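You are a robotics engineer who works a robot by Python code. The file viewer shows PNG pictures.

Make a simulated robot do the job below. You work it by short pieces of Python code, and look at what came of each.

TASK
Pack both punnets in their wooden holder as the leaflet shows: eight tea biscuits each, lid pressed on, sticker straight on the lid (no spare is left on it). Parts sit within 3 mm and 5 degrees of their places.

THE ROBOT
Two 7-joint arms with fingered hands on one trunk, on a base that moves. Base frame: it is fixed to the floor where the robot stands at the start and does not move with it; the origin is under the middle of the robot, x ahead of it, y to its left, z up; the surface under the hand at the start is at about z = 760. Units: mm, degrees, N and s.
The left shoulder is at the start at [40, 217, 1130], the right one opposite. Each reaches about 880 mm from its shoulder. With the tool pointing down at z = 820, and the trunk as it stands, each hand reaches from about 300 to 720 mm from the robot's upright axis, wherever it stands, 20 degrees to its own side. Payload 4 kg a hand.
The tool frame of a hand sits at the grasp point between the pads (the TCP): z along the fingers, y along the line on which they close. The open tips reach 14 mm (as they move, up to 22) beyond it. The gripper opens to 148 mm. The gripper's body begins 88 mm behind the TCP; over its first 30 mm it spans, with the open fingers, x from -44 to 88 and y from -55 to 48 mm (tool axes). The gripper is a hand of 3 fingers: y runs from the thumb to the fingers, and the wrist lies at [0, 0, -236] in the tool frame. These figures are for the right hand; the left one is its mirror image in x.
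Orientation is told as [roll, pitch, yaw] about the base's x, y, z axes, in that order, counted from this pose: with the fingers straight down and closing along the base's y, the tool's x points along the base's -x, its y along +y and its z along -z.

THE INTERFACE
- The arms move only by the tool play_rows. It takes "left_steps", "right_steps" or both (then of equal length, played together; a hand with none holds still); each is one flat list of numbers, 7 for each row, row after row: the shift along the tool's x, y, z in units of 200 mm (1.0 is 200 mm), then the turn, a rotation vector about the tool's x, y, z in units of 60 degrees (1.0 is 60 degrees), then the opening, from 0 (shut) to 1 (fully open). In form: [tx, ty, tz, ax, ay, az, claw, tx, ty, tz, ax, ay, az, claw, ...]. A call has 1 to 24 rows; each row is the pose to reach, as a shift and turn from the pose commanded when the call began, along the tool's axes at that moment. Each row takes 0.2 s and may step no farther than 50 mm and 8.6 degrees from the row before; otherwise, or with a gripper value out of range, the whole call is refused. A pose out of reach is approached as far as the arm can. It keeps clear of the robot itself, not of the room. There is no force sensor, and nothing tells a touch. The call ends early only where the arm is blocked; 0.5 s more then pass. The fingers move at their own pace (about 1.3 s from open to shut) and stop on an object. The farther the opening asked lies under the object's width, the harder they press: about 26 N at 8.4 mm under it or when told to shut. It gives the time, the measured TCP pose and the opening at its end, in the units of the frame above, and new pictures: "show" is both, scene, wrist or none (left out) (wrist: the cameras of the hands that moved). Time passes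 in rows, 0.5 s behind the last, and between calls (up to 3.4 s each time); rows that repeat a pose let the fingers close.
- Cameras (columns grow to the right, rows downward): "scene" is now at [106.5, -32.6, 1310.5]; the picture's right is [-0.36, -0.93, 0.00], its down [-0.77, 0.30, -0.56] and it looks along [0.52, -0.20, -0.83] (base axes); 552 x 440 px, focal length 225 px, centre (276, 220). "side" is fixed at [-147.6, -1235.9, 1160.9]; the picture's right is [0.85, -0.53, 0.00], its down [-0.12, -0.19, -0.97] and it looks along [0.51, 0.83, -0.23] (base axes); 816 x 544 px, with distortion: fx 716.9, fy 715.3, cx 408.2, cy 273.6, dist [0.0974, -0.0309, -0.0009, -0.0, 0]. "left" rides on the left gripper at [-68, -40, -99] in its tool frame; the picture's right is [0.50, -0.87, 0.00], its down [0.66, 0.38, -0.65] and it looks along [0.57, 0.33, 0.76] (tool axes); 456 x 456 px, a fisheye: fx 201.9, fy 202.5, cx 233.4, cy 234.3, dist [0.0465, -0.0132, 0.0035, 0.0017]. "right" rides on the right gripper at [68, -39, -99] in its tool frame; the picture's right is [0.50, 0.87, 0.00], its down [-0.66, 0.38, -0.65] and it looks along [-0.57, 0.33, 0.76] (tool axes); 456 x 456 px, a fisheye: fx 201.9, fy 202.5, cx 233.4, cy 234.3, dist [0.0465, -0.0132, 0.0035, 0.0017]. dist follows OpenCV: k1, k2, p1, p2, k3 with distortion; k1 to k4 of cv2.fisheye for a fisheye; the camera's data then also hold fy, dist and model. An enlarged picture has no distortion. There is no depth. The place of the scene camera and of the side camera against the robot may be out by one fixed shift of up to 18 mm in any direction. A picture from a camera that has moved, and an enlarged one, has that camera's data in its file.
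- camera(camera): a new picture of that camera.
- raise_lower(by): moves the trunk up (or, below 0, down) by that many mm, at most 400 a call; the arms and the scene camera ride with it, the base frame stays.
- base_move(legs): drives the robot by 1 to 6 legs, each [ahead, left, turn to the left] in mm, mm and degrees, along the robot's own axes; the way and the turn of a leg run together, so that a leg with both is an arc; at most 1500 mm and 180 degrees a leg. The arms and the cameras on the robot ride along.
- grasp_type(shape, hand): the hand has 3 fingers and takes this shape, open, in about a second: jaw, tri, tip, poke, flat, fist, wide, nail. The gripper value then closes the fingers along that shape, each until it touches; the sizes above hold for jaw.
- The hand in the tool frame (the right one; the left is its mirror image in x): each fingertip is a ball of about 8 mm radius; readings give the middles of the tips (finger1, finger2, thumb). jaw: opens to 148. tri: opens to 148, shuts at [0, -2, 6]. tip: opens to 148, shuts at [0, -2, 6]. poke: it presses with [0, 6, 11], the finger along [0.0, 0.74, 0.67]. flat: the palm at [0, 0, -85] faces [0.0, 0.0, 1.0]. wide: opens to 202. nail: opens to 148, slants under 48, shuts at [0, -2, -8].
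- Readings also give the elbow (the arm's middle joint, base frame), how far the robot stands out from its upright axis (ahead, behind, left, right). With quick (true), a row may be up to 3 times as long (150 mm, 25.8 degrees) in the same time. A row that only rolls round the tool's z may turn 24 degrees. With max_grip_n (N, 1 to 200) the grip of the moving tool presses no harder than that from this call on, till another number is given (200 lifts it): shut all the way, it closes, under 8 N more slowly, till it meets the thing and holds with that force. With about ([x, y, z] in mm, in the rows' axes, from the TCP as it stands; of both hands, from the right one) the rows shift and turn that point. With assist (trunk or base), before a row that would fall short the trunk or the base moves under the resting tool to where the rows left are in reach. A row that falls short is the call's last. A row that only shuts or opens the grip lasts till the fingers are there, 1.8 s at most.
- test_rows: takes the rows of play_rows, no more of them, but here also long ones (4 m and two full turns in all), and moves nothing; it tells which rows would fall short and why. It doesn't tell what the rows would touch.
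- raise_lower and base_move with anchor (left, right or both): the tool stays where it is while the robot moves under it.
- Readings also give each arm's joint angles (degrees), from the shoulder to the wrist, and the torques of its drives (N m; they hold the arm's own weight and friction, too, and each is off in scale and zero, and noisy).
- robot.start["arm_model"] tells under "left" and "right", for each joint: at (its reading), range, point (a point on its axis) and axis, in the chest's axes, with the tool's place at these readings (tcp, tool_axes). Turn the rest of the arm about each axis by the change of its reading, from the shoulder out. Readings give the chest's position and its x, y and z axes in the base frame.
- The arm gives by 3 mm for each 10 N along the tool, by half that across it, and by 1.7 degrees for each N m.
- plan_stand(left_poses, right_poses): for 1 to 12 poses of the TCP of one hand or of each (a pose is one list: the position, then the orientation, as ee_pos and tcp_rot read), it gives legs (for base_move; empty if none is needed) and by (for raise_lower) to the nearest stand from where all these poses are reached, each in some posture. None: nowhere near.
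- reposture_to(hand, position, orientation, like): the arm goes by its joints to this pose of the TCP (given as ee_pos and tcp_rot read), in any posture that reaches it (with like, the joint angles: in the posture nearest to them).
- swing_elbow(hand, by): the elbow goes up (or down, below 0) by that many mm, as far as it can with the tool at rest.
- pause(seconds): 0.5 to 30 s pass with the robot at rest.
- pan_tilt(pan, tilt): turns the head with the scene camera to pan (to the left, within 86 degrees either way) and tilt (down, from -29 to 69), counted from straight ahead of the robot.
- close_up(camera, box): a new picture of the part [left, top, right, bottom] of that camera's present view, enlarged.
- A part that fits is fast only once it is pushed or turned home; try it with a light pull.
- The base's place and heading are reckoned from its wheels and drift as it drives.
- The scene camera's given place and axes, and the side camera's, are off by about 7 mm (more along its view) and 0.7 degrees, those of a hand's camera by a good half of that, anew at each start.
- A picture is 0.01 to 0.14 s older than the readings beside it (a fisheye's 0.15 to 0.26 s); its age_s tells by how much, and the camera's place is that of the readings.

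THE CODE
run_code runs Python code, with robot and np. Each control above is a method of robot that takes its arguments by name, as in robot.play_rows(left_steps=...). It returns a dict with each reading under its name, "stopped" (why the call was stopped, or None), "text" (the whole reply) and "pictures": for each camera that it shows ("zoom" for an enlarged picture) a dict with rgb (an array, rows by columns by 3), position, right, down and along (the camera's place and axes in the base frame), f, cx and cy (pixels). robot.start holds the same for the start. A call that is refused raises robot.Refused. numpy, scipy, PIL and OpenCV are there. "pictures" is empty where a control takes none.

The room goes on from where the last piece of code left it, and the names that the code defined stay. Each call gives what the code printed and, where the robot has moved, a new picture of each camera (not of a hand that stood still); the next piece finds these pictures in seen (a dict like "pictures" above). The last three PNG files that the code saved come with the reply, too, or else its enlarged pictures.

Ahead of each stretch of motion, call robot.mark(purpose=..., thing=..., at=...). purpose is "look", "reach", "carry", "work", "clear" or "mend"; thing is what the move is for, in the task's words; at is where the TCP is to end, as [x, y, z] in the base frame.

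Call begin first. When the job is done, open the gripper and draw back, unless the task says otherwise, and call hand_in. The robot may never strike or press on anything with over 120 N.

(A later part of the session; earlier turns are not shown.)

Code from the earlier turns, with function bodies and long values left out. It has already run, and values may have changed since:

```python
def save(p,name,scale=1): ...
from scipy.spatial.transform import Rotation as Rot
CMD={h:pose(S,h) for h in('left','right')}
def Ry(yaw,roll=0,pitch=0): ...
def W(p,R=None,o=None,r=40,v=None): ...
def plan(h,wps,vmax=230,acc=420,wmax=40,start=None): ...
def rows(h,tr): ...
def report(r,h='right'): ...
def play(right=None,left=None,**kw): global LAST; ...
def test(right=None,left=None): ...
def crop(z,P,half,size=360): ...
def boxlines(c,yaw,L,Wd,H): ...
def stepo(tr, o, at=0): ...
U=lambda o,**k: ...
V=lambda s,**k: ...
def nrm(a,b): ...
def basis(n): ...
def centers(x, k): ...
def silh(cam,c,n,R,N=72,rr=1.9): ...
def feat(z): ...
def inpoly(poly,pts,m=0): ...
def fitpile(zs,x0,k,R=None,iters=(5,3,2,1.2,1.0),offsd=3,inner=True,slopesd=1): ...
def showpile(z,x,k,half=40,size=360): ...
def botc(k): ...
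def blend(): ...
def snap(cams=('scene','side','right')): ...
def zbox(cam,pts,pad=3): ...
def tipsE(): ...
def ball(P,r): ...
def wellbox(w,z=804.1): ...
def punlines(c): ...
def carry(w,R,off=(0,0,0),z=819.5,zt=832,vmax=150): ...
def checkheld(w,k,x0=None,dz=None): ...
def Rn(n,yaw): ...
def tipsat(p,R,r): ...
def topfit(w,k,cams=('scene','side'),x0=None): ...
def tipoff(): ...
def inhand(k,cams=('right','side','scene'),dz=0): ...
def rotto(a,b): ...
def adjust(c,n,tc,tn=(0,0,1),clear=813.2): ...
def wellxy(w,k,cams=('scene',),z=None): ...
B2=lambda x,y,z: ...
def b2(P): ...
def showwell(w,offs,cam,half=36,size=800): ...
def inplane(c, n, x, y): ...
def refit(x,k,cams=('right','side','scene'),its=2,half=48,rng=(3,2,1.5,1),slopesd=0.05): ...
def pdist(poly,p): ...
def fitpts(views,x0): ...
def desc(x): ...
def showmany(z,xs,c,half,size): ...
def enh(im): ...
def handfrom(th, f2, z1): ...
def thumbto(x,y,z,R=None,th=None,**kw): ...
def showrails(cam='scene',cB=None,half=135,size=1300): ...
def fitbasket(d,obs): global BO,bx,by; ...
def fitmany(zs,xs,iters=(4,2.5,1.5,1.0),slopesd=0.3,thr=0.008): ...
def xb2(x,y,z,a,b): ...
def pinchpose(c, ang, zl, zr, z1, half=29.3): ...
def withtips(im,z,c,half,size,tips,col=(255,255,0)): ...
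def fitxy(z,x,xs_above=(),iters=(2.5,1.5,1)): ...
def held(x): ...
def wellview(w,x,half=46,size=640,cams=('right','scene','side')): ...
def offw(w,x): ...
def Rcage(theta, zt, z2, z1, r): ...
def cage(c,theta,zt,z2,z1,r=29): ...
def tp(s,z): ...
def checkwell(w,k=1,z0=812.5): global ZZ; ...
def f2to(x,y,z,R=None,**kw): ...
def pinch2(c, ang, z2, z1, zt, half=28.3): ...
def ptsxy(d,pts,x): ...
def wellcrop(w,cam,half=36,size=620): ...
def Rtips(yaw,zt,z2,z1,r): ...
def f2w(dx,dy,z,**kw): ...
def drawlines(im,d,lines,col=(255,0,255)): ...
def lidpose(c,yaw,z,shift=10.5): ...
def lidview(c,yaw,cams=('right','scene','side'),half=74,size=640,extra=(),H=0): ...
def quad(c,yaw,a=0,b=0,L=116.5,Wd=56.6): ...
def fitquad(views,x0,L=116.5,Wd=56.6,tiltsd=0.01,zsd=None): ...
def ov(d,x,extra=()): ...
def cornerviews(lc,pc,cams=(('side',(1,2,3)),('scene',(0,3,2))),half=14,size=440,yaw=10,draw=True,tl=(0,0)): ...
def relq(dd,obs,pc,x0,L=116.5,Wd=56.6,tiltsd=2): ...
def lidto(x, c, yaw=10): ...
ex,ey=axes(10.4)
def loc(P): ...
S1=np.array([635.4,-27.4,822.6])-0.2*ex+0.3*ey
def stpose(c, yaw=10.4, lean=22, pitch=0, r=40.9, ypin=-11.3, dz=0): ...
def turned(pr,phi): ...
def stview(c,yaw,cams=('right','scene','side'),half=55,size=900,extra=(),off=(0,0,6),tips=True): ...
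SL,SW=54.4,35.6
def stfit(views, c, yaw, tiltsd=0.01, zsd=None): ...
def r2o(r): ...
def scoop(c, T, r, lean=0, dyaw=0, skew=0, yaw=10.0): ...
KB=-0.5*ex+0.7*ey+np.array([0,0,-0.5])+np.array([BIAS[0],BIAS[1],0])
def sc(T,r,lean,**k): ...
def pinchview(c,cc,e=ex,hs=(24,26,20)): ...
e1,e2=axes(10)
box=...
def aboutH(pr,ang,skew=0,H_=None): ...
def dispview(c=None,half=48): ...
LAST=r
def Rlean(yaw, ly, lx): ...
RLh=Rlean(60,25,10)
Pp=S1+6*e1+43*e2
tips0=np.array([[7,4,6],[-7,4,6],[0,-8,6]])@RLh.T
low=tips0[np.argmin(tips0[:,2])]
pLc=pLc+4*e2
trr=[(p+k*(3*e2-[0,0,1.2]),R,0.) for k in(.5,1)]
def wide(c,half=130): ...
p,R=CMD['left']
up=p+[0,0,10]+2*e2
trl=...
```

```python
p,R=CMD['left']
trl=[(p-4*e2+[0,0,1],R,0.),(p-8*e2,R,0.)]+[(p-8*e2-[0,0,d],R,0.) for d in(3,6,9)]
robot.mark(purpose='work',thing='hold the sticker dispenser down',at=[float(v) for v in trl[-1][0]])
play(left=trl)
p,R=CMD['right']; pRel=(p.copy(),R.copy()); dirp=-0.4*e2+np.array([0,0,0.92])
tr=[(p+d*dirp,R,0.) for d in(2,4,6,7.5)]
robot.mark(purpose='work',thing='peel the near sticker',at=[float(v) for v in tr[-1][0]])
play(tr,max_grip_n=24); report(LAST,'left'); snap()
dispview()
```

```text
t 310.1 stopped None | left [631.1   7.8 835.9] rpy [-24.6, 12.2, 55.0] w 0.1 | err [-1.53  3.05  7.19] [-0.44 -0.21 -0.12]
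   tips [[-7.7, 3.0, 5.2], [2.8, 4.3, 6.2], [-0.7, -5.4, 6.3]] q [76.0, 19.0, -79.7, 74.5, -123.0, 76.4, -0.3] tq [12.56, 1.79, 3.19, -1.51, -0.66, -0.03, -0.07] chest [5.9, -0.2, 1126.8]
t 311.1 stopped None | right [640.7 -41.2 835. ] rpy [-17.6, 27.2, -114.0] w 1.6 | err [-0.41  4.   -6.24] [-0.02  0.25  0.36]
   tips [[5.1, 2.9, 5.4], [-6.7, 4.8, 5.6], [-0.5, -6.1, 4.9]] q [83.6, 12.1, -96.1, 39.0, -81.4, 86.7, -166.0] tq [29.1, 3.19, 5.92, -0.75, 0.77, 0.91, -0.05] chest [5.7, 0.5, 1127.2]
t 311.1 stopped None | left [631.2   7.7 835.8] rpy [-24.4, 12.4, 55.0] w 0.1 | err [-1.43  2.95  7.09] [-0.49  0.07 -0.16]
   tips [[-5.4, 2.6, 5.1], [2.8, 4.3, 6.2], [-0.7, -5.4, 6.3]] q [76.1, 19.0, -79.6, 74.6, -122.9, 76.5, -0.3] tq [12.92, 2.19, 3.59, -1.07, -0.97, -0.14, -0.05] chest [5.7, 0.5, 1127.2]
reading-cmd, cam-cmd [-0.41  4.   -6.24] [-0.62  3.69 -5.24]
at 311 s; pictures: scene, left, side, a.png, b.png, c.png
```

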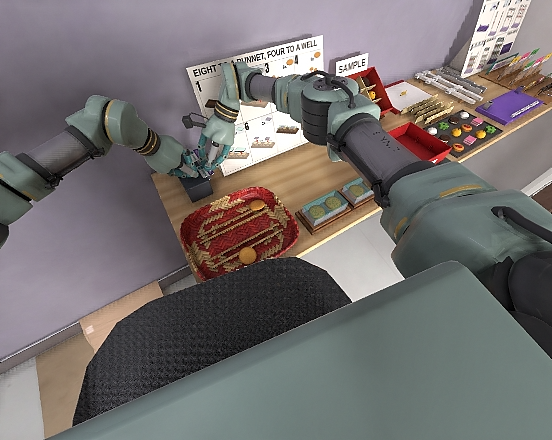

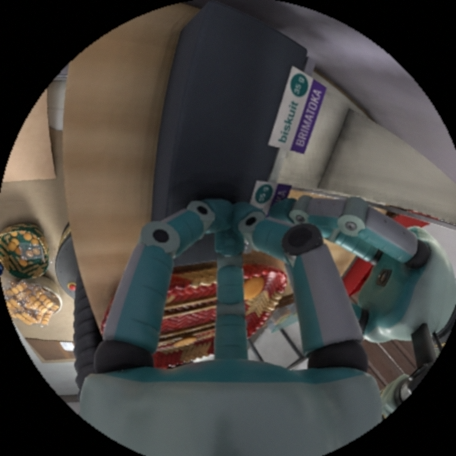

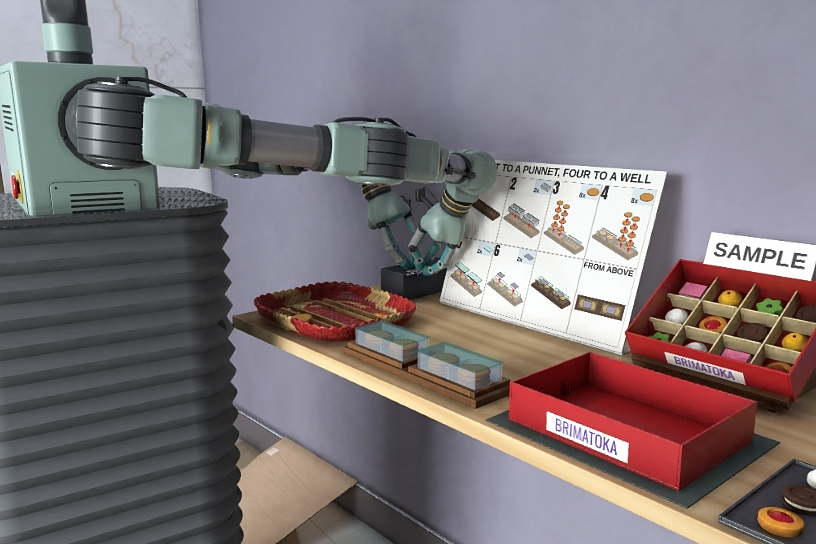

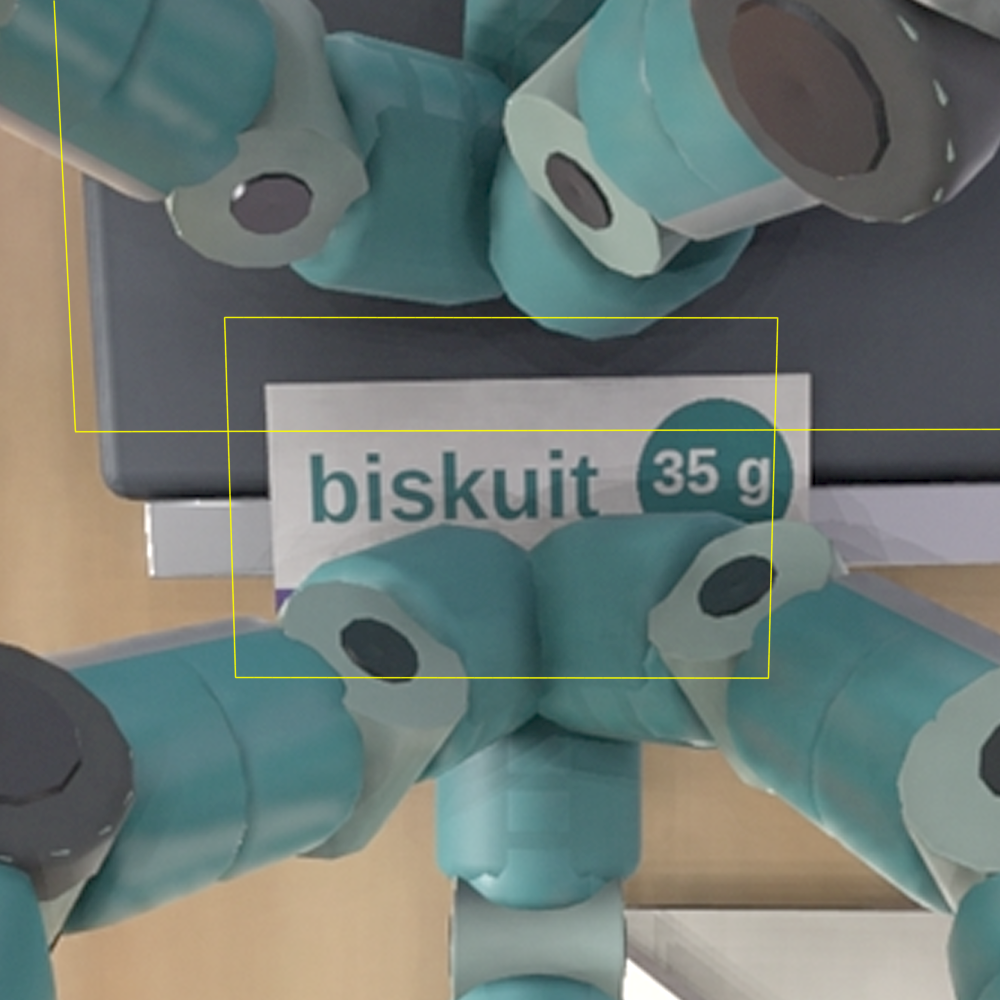

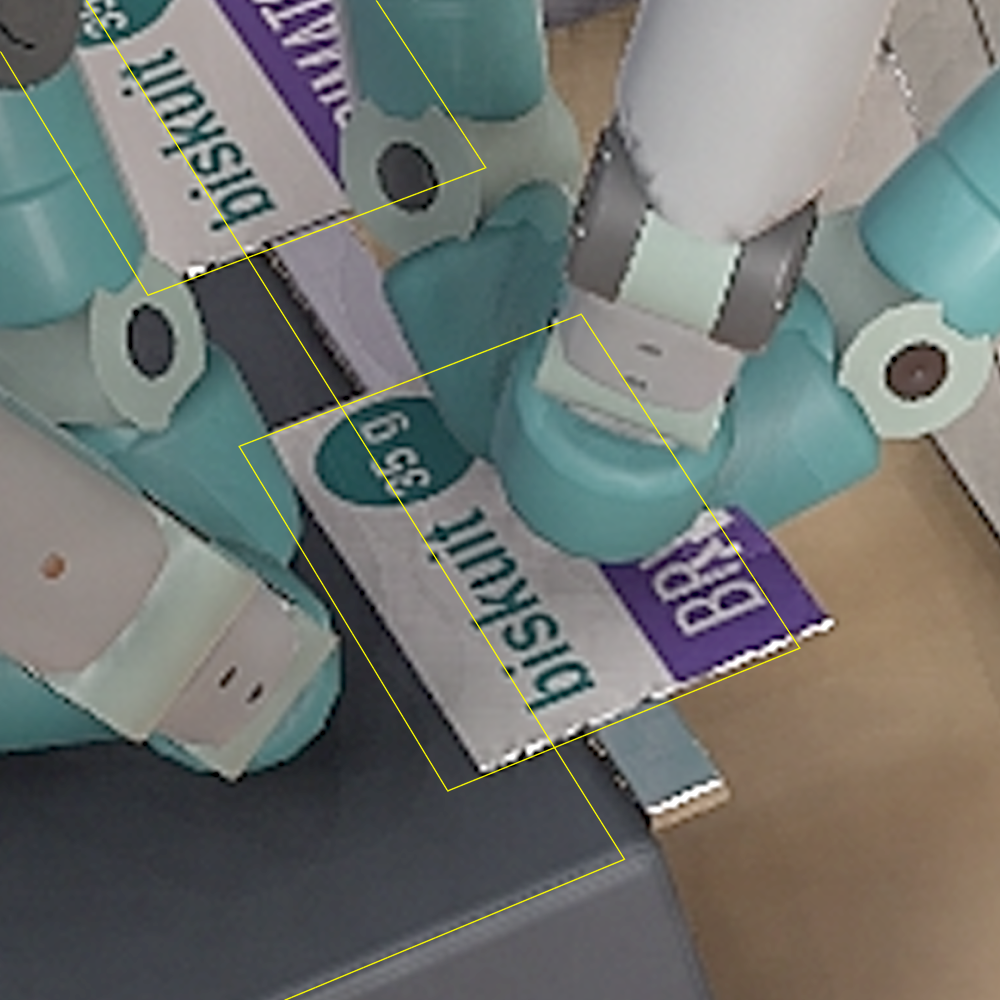

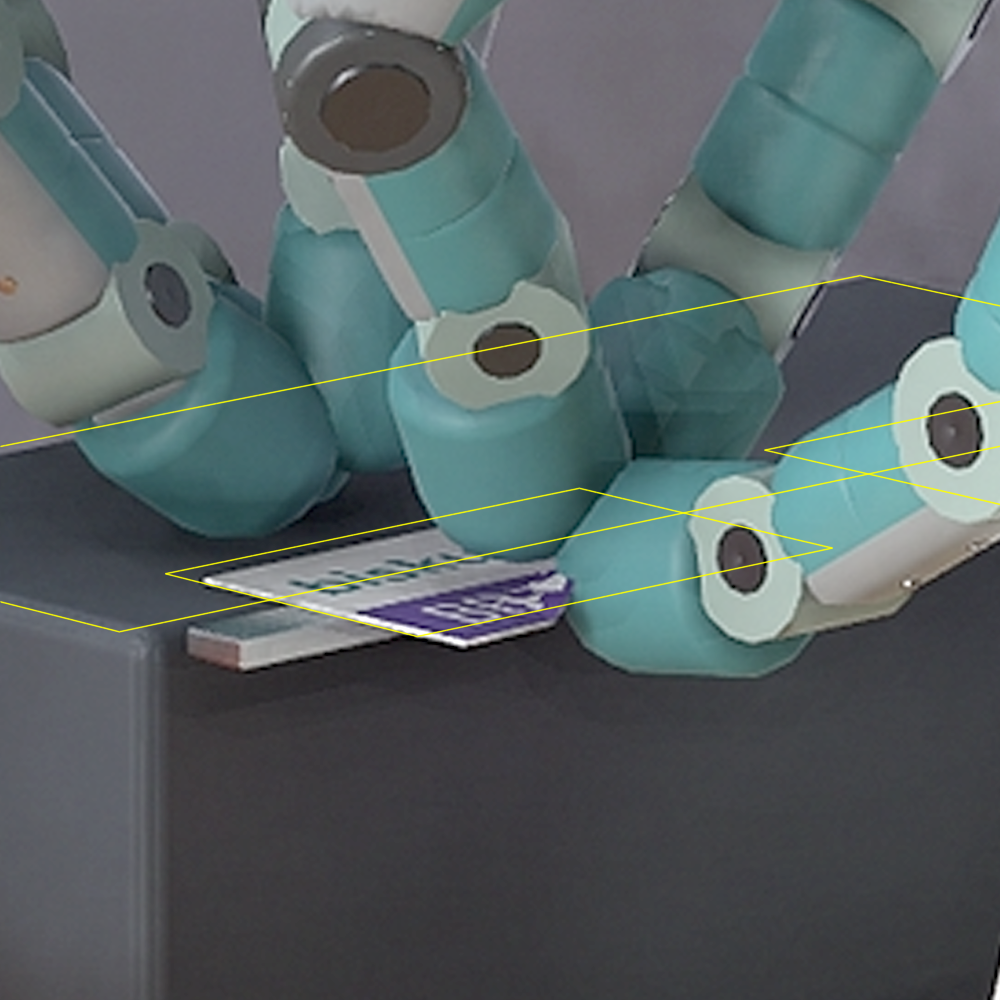

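```python
p,R=CMD['left']
trl=[(p-[0,0,d],R,0.) for d in(3,6,9)]
robot.mark(purpose='work',thing='hold the sticker dispenser down',at=[float(v) for v in trl[-1][0]])
play(left=trl)
for k in range(2):
    p,R=CMD['right']; tr=[(p+d*dirp,R,0.) for d in(2,4)]
    robot.mark(purpose='work',thing='peel the near sticker',at=[float(v) for v in tr[-1][0]])
    play(tr)
    if LAST['right_joint torques'][0]<26: break
report(LAST,'left'); snap(); dispview()
```

```text
t 312.3 stopped None | left [630.4   8.9 834.8] rpy [-24.7, 12.5, 54.9] w 0.1 | err [-2.23  4.15 15.09] [-0.74 -0.12 -0.2 ]
   tips [[-5.9, 1.3, 5.2], [3.7, 3.1, 4.5], [-0.7, -5.4, 6.3]] q [75.7, 19.0, -79.5, 74.2, -122.7, 76.0, -0.7] tq [4.99, 2.83, -1.15, -3.28, -1.68, 0.13, -0.14] chest [2.2, 1.8, 1127.0]
t 313.4 stopped None | right [638.8 -42.9 839.8] rpy [-17.6, 27.2, -114.1] w 0.7 | err [-2.59  3.88 -5.12] [-0.02  0.25  0.26]
   tips [[5.1, 2.9, 5.4], [-3.2, 3.2, 6.3], [-0.3, -4.8, 3.3]] q [84.0, 12.3, -96.1, 39.2, -81.4, 87.3, -166.2] tq [27.92, 3.65, 5.75, -1.31, 0.59, 0.53, -0.1] chest [3.1, 2.0, 1126.7]
t 315.2 stopped None | right [641.7 -48.1 848.8] rpy [-17.5, 27.3, -114.3] w 0.3 | err [0.03 0.25 0.2 ] [0.04 0.13 0.02]
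   tips [[5.6, 4.3, 5.1], [-2.3, 2.0, 4.9], [0.1, -4.6, 3.9]] q [84.6, 12.3, -96.2, 38.1, -81.3, 88.5, -167.0] tq [21.4, -0.61, 3.91, -0.18, 0.44, 0.19, -0.13] chest [1.0, 1.7, 1126.7]
t 315.2 stopped None | left [630.3   8.8 834.8] rpy [-24.8, 12.4, 54.9] w 0.1 | err [-2.33  4.05 15.09] [-0.71 -0.25 -0.18]
   tips [[-5.9, 1.3, 5.2], [3.7, 3.1, 4.5], [-0.7, -5.4, 6.3]] q [75.7, 18.9, -79.5, 73.8, -122.6, 75.8, -0.9] tq [5.7, 2.11, -0.66, -3.01, -1.49, 0.19, -0.08] chest [1.0, 1.7, 1126.7]
reading-cmd, cam-cmd [0.03 0.25 0.2 ] [-1.46  2.47  0.08]
at 315 s; pictures: scene, right, side, a.png, b.png, c.png
```

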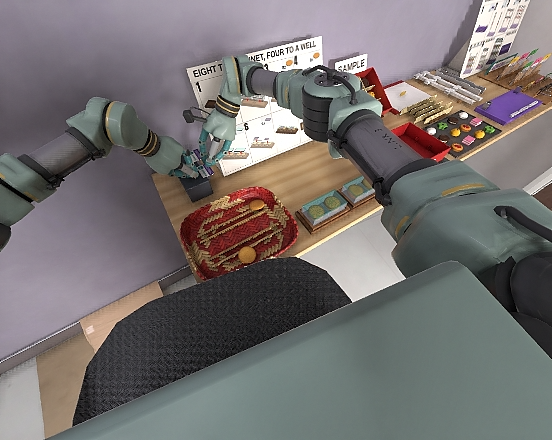

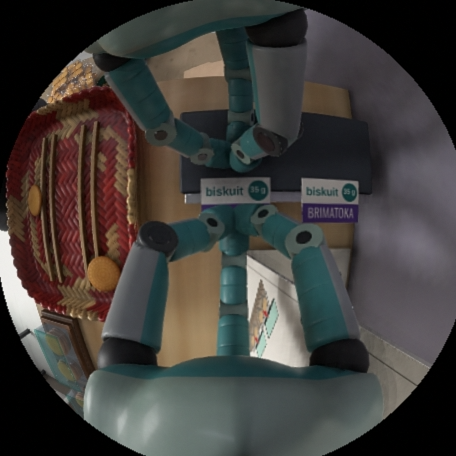

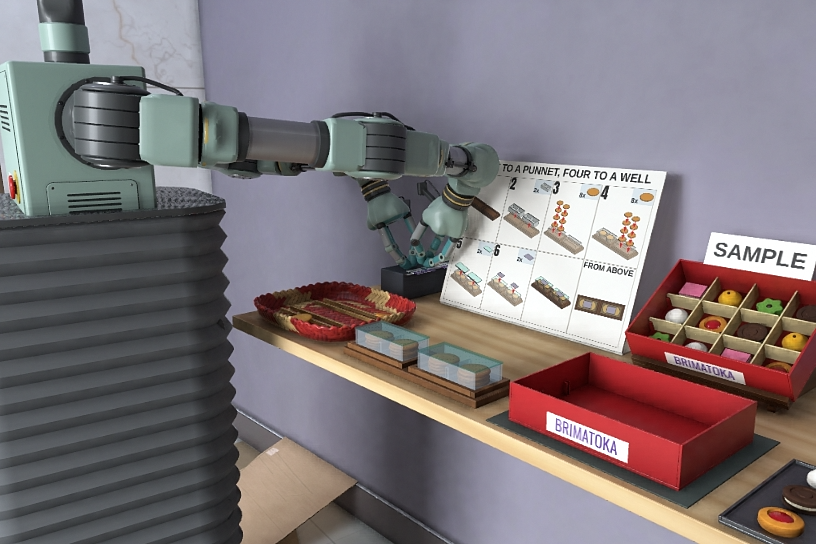

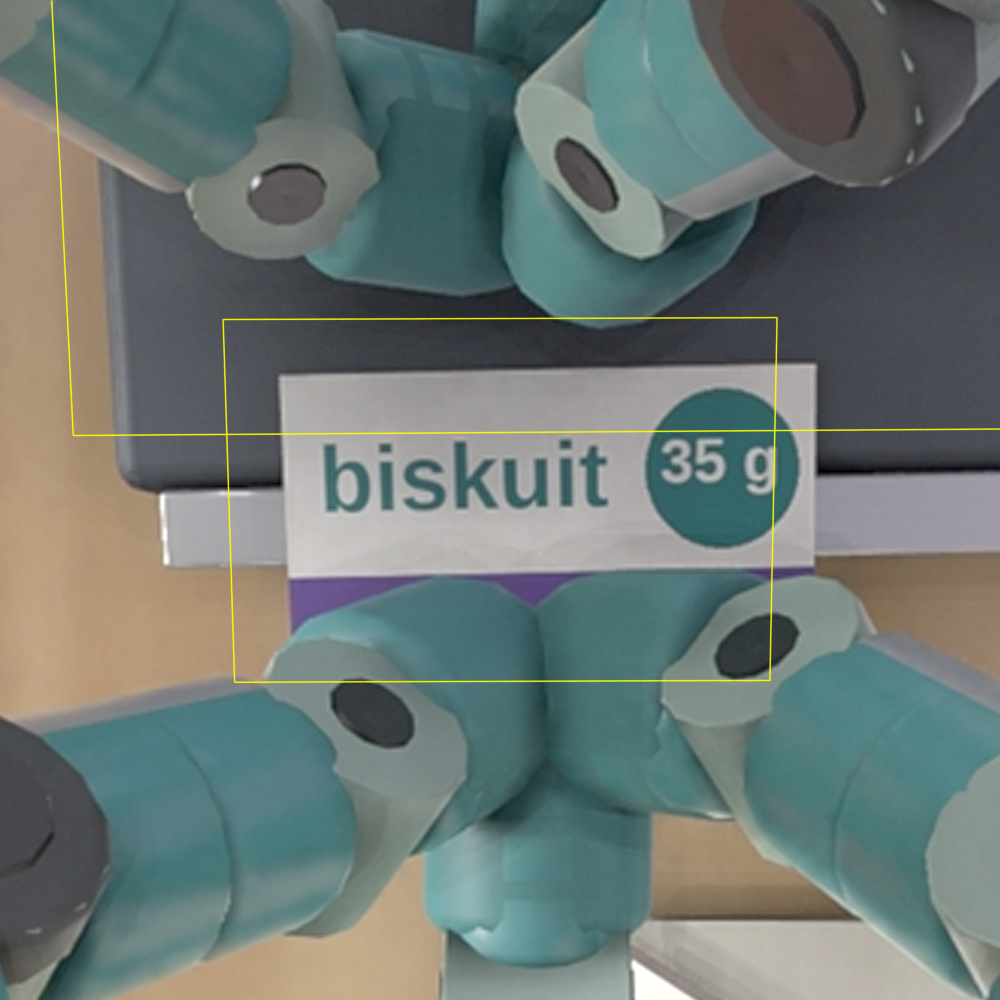

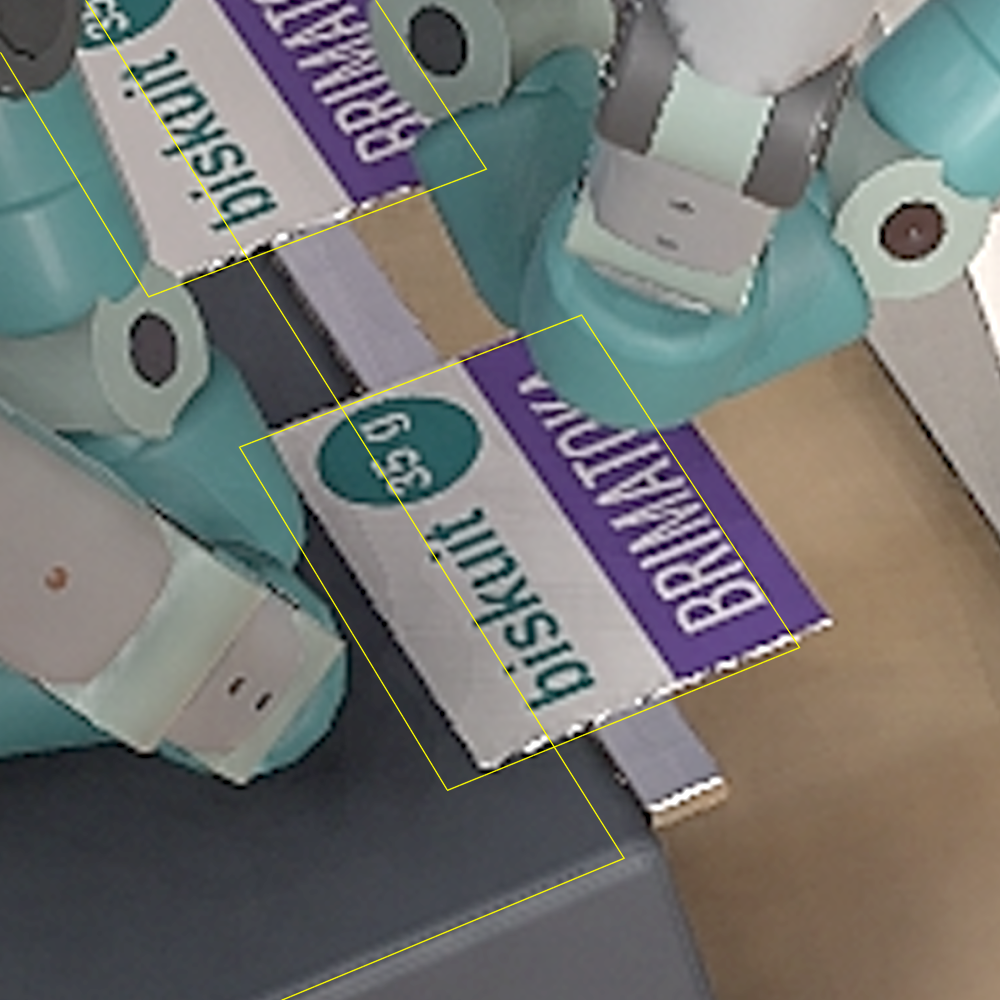

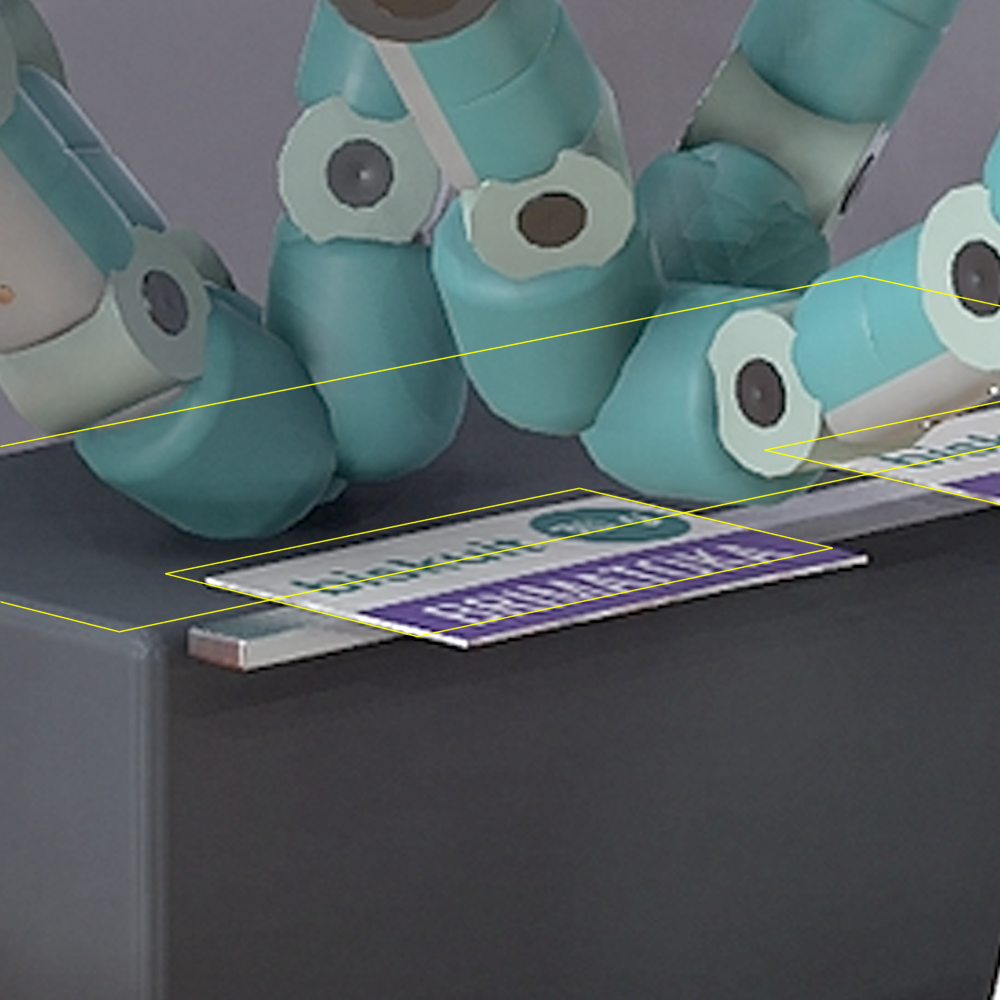

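```python
dv={}
for cam in('right','scene','side'):
    cc=S1+[0,0,6]; dv[cam]=crop(zbox(cam,ball(cc,58),3),cc,48,1000)
xs=stfit([(dv['side'],[(467,644),(867,558),None,(205,579)]),(dv['scene'],[(832,621),None,None,(483,768)])],S1,10.4)
print(loc(xs[:3]))
xh=stfit([(dv['right'],[None,None,(816,364),(279,375)])],S1,10.4,zsd=0.1); print(loc(xh[:3]))
S1n=xs[:3].copy(); S1n[2]=822.6; YD=xs[3]-90
for lean,skew in((50,0),(50,10),(50,20),(60,15),(60,25)):
    p,R=scoop(S1n,(-18,-9,-9.5),18,lean=lean,skew=skew,yaw=YD)
    p0,R0_=CMD['right']
    tr=plan('right',[W(p-20*e2,R,r=10),W(p,R)],vmax=60,wmax=36)
    ii=np.unique(np.round(np.linspace(0,len(tr)-1,min(len(tr),24))).astype(int))
    print(lean,skew,robot.test_rows(right_steps=rows('right',[tr[i] for i in ii]))['text'][:300].replace('\n',' | '))
    print([loc(t) for t in tipsat(p,R,18)],loc(p+R@[0,0,-236]))
```

```text
quad [637.5 -30.1 822.1] yaw 101.88 tilt [ 0.44 -0.26] rms 0.14
[  1.8  -3.3 822.1]
quad [640.9 -31.1 822.6] yaw 101.15 tilt [-0.02  0.27] rms 0.37
[  4.9  -4.9 822.6]
50 0 right hand would fall short: row 2, 3, 4, 5 (row 2: joint 7 at its end (1 is at the shoulder); short by 4.0 mm and 3.0 degrees; another posture of the arm reaches the last pose; with assist the robot looks for a place from which the rows are in reach) | right fingertips at the last pose, as now bent (
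[array([ -0.8,   5. , 833.8]), array([-16. , -12.8, 813.1]), array([-32. ,   4.2, 833.8])] [ -11.5 -186.5  982.4]
50 10 right hand would fall short: row 4, 5 (row 4: joint 7 at its end (1 is at the shoulder); short by 6.0 mm and 4.0 degrees; another posture of the arm reaches the last pose; with assist the robot looks for a place from which the rows are in reach) | right fingertips at the last pose, as now bent (base f
[array([ -4.6,   4.9, 836.2]), array([-16. , -12.8, 813.1]), array([-35.3,   4.1, 830.8])] [ -40.9 -187.3  979.9]
50 20 every row is in reach | right fingertips at the last pose, as now bent (base frame): [[619.0, -31.0, 830.0], [616.0, -35.0, 826.0], [609.0, -33.0, 828.0]]
[array([ -8.8,   4.8, 837.9]), array([-16. , -12.8, 813.1]), array([-38.1,   4. , 827.2])] [ -69.4 -188.   972.2]
60 15 right hand would fall short: row 3, 4, 5, 6, 7 (row 3: joint 7 at its end (1 is at the shoulder); short by 3.0 mm and 4.0 degrees; another posture of the arm reaches the last pose; with assist the robot looks for a place from which the rows are in reach) | right fingertips at the last pose, as now ben
[array([ -7.3,   0.9, 839.7]), array([-16. , -12.8, 813.1]), array([-37.4,   0.2, 831.7])] [ -46.1 -214.2  945. ]
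60 25 right hand would fall short: row 4, 5, 6, 7, 8 (row 4: joint 7 at its end (1 is at the shoulder); short by 5.0 mm and 6.0 degrees; another posture of the arm reaches the last pose; with assist the robot looks for a place from which the rows are in reach) | right fingertips at the last pose, as now ben
[array([-12.1,   0.8, 840.9]), array([-16. , -12.8, 813.1]), array([-40.3,   0.1, 827.7])] [ -68.5 -214.8  936.9]
at 315 s; pictures: scene, side, 1128_zoom.png, 1129_zoom.png, 1130_zoom.png
```

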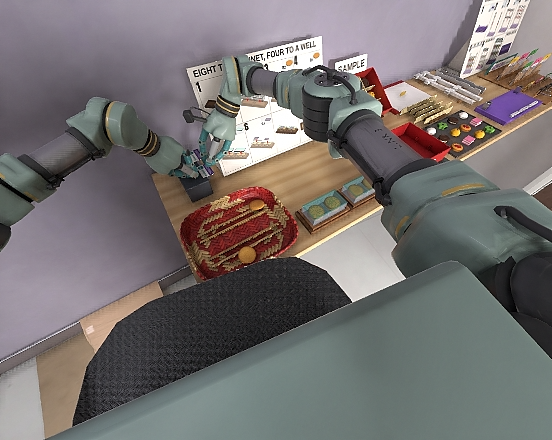

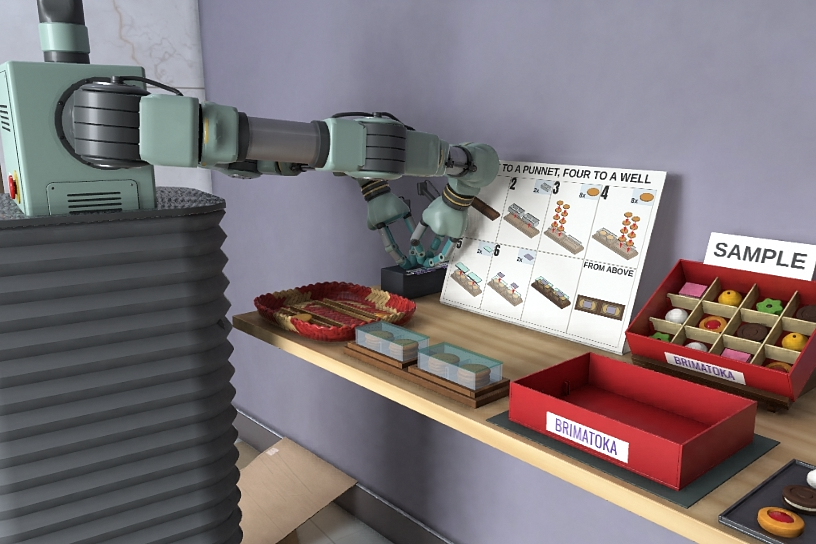

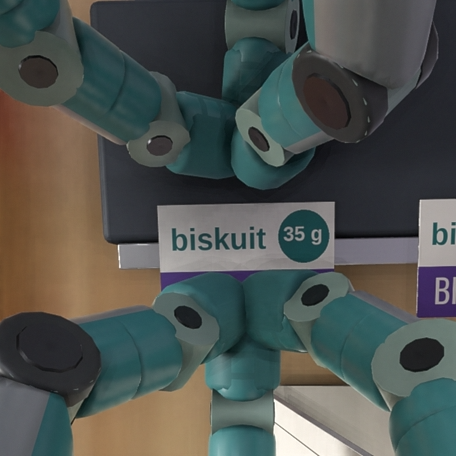

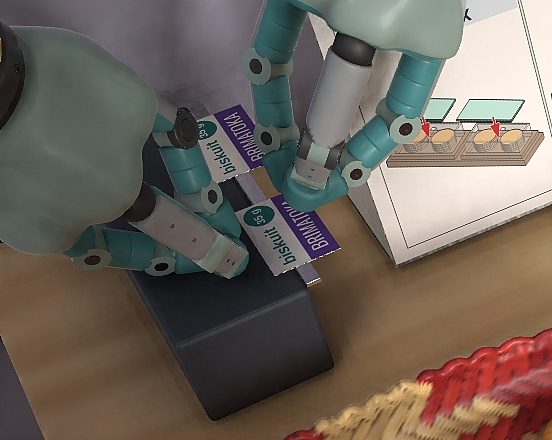

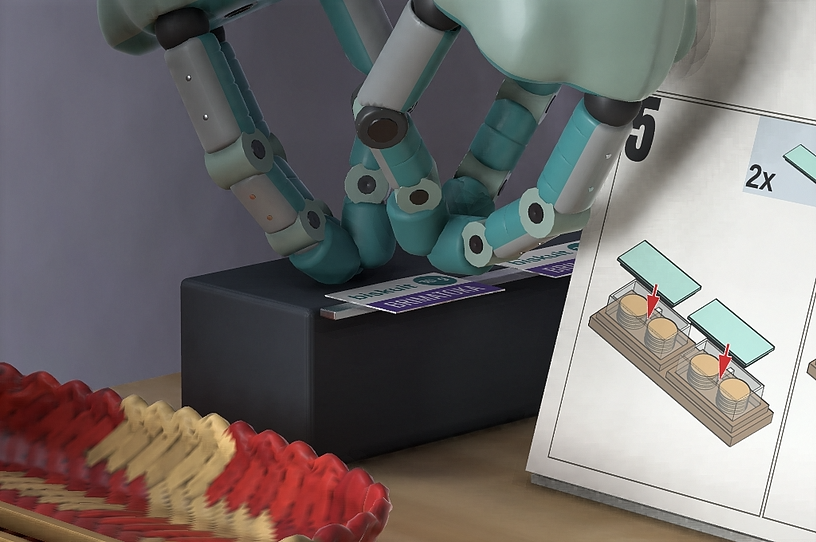

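```python
YD=11.4; S1n=S1+1.8*ex-3.6*ey
KB2=KB+np.array([-1.5,0.6,0])
def sc2(T,r,lean=35,**k):
    p,R=scoop(S1n,T,r,lean=lean,yaw=YD,**k); return p-KB2,R
a=sc2((-18,-30,9),23,lean=34); b=sc2((-18,-28,-9),23)
tr=plan('right',[W(a[0],a[1],r=6),W(b[0],b[1],v=35)],vmax=50)
tr=stepo(tr,r2o(23),0)
for p,R,o in tr: print([tuple(np.round(loc(t)).tolist()) for t in tipsat(p+KB2,R,23)])
test(tr)
robot.mark(purpose='mend',thing='grasp on the corner of the near sticker',at=[float(v) for v in b[0]])
play(tr,max_grip_n=200); snap(); print([loc(t) for t in tipsE()])
def dispview(c=None,half=48,cs=None,yaw=None):
    global dv
    c=S1n if c is None else c; out=[]; dv={}
    for cam in('right','scene','side'):
        cc=c+[0,0,6]; z=zbox(cam,ball(cc,half+10),3); d=crop(z,cc,half,1000); dv[cam]=d; im=enh(d['rgb']).copy()
        out.append(drawlines(im,d,[boxlines(c if cs is None else cs,(YD if yaw is None else yaw)+90,SL,SW,0)[0]],(255,255,0)))
    for im,n in zip(out,'abc'): save(im,n+'.png')
dispview()
```

```text
[(14.0, -7.0, 850.0), (-5.0, -36.0, 831.0), (-25.0, -7.0, 850.0)]
[(6.0, -5.0, 850.0), (-14.0, -34.0, 830.0), (-34.0, -6.0, 850.0)]
[(4.0, -4.0, 844.0), (-16.0, -33.0, 825.0), (-36.0, -5.0, 844.0)]
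[(4.0, -4.0, 838.0), (-16.0, -32.0, 818.0), (-36.0, -4.0, 838.0)]
[(4.0, -3.0, 833.0), (-16.0, -32.0, 814.0), (-36.0, -4.0, 833.0)]
5 rows: every row is in reach
right fingertips at the last pose, as now bent (base frame): [[629.0, -41.0, 829.0], [625.0, -47.0, 827.0], [619.0, -44.0, 830.0]]
t 316.8 stopped None | right [624.  -45.8 832.6] rpy [-18.9, 29.7, -113.7] w 29.1 | err [-0.83  1.47  0.39] [-0.22 -0.28 -0.12]
   tips [[19.2, 12.5, 5.5], [-20.3, 11.2, 5.8], [0.1, -22.0, 5.6]] q [82.1, 16.0, -94.4, 45.3, -80.4, 84.4, -165.1] tq [20.92, 0.4, 4.81, 0.7, 0.38, 0.0, -0.05] chest [1.0, 1.6, 1126.7]
reading-cmd, cam-cmd [-0.83  1.47  0.39] [-1.48  1.64  0.36]
[array([  5.8,  -4.8, 834.1]), array([-14.6, -32.6, 814.6]), array([-33.7,  -4.9, 834.2])]
at 317 s; pictures: scene, right, side, a.png, b.png, c.png
```

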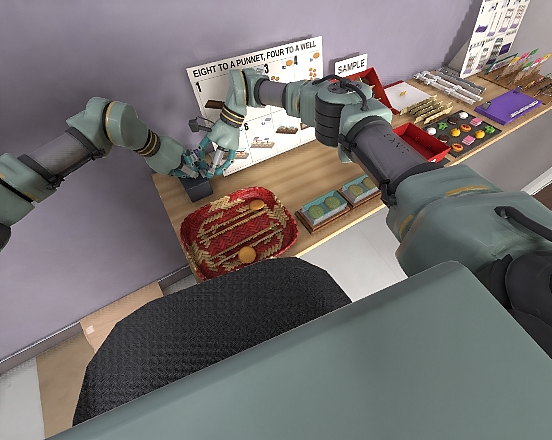

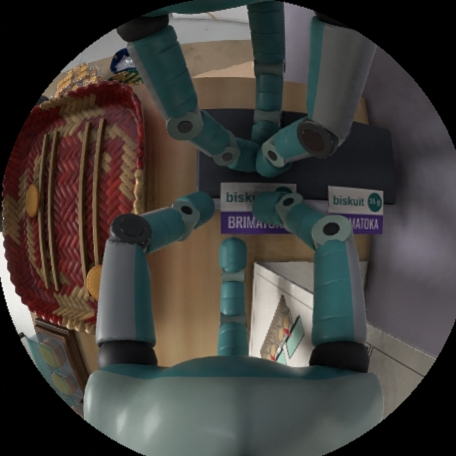

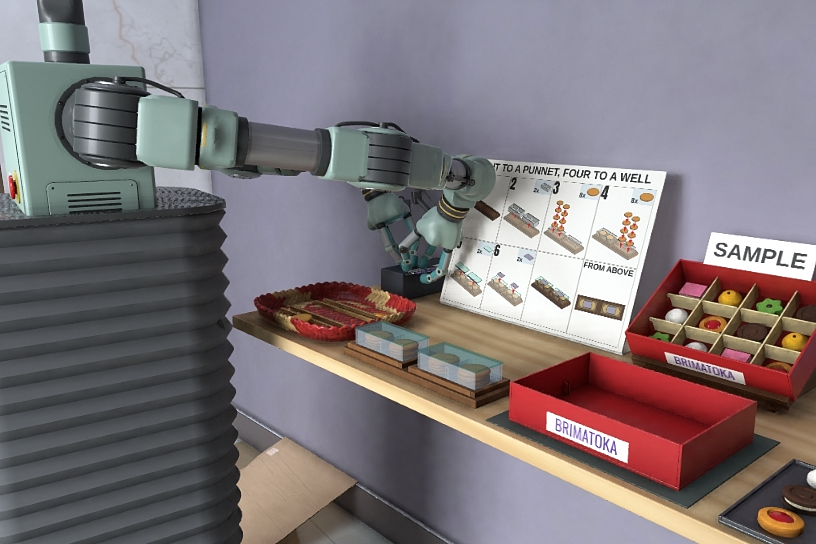

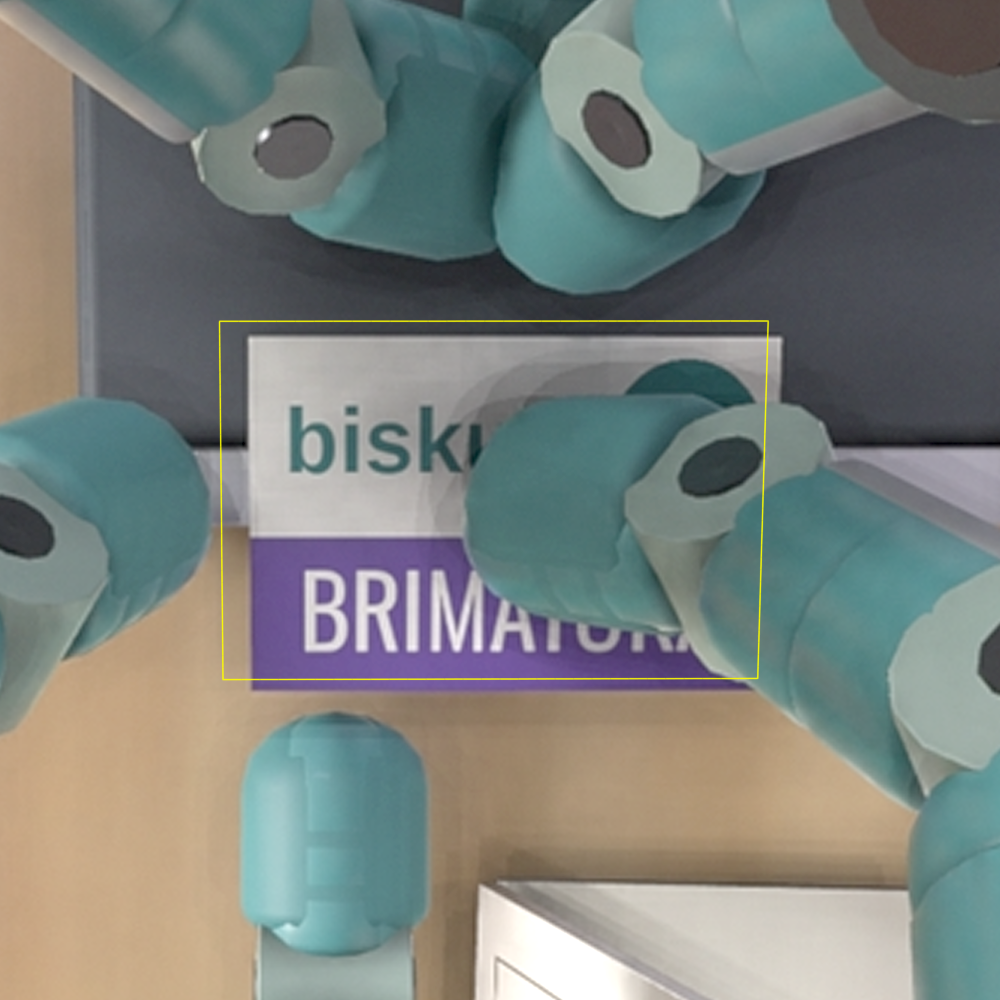

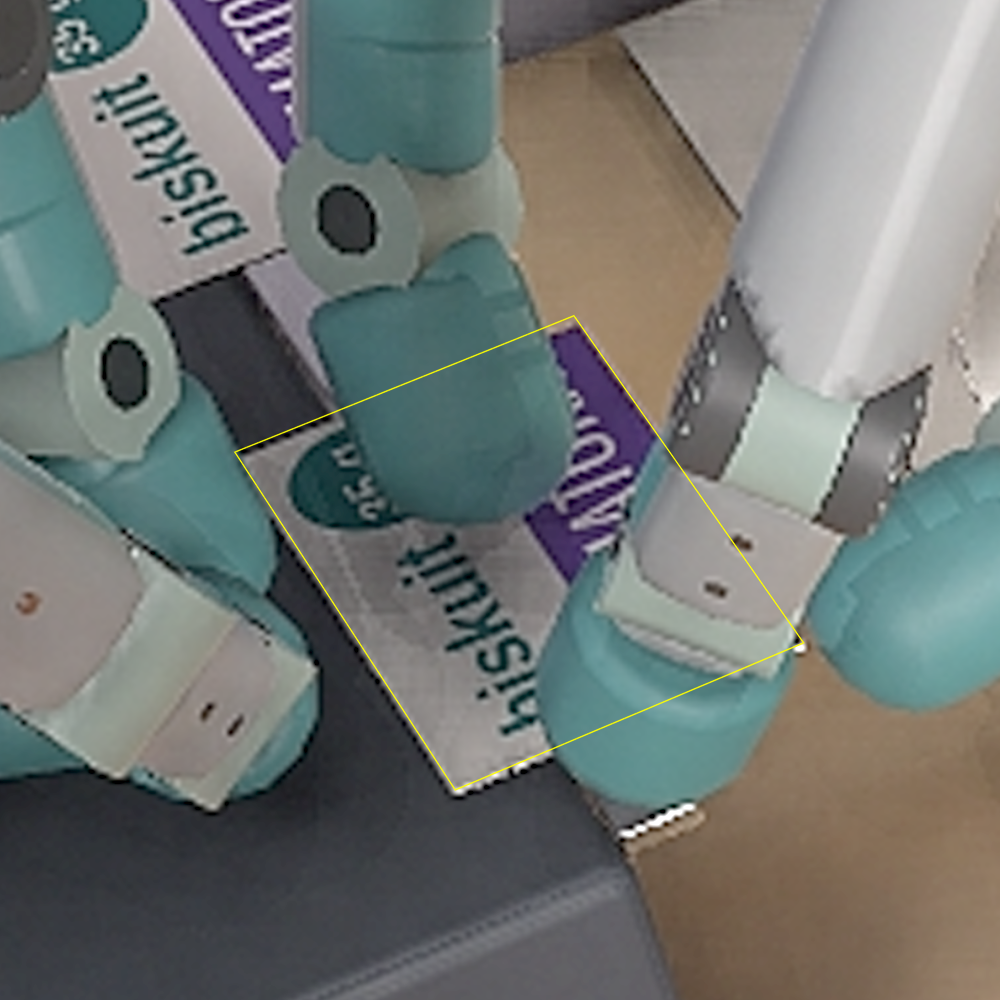

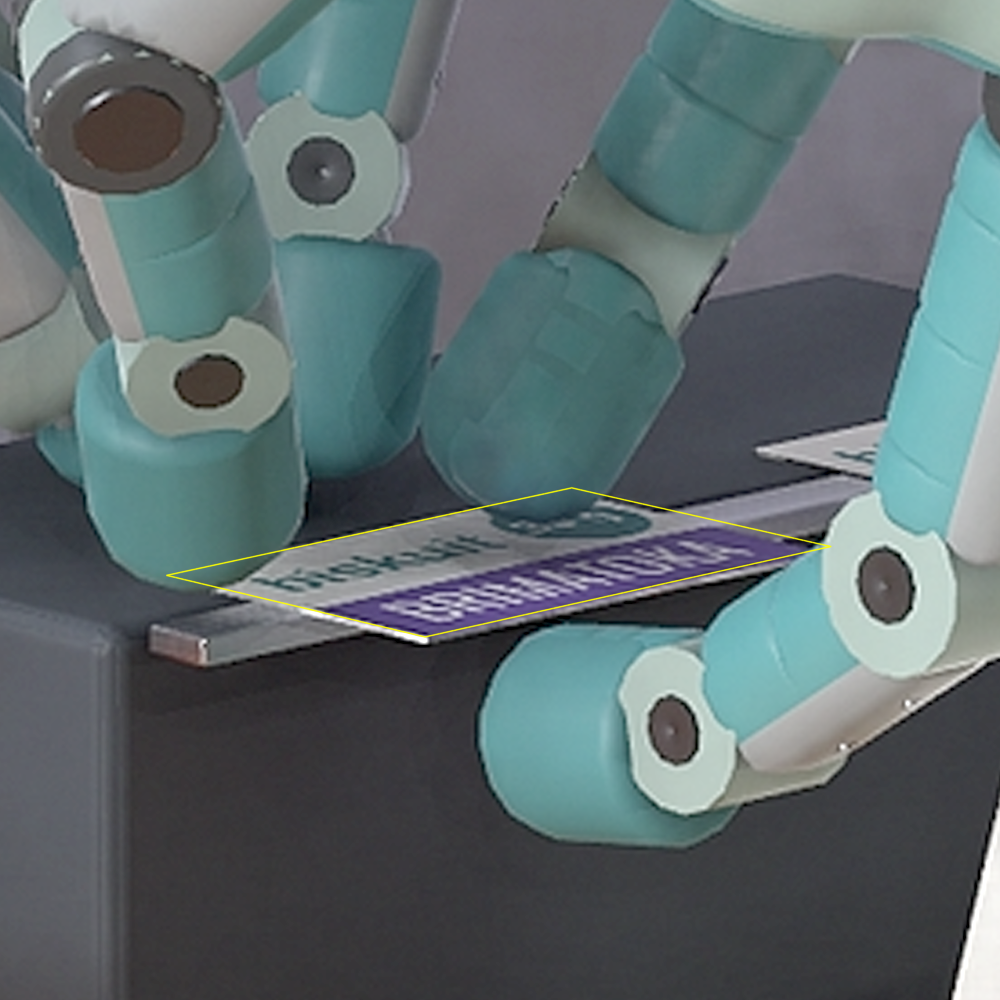

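```python
p,R=CMD['right']; pg=p+1.2*e2+[0,0,1.2]
robot.mark(purpose='mend',thing='grasp on the corner of the near sticker',at=[float(v) for v in pg])
play([(p+1.5*e2,R,0.),(p+1.5*e2+[0,0,0.6],R,0.),(pg,R,0.),(pg,R,0.),(pg,R,0.)]); snap(); print([loc(t) for t in tipsE()])
dispview(half=36,c=S1n-14*e1,cs=S1n)
```

```text
t 319.1 stopped None | right [623.4 -45.9 833. ] rpy [-19.0, 29.6, -113.7] w 1.0 | err [-1.22  0.18 -0.41] [-0.27 -0.16 -0.07]
   tips [[5.8, 2.3, 4.0], [-6.0, 3.9, 5.8], [0.4, -6.9, 5.3]] q [82.2, 15.9, -94.4, 45.4, -80.4, 84.4, -164.9] tq [23.91, 0.53, 5.09, -0.49, 0.34, -0.1, -0.15] chest [1.0, 1.7, 1126.7]
reading-cmd, cam-cmd [-1.22  0.18 -0.41] [-1.4   2.04 -1.03]
[array([ -9.8, -10.4, 832. ]), array([-14.2, -18.5, 824.2]), array([-20.5,  -9.9, 830.9])]
at 319 s; pictures: scene, right, side, a.png, b.png, c.png
```

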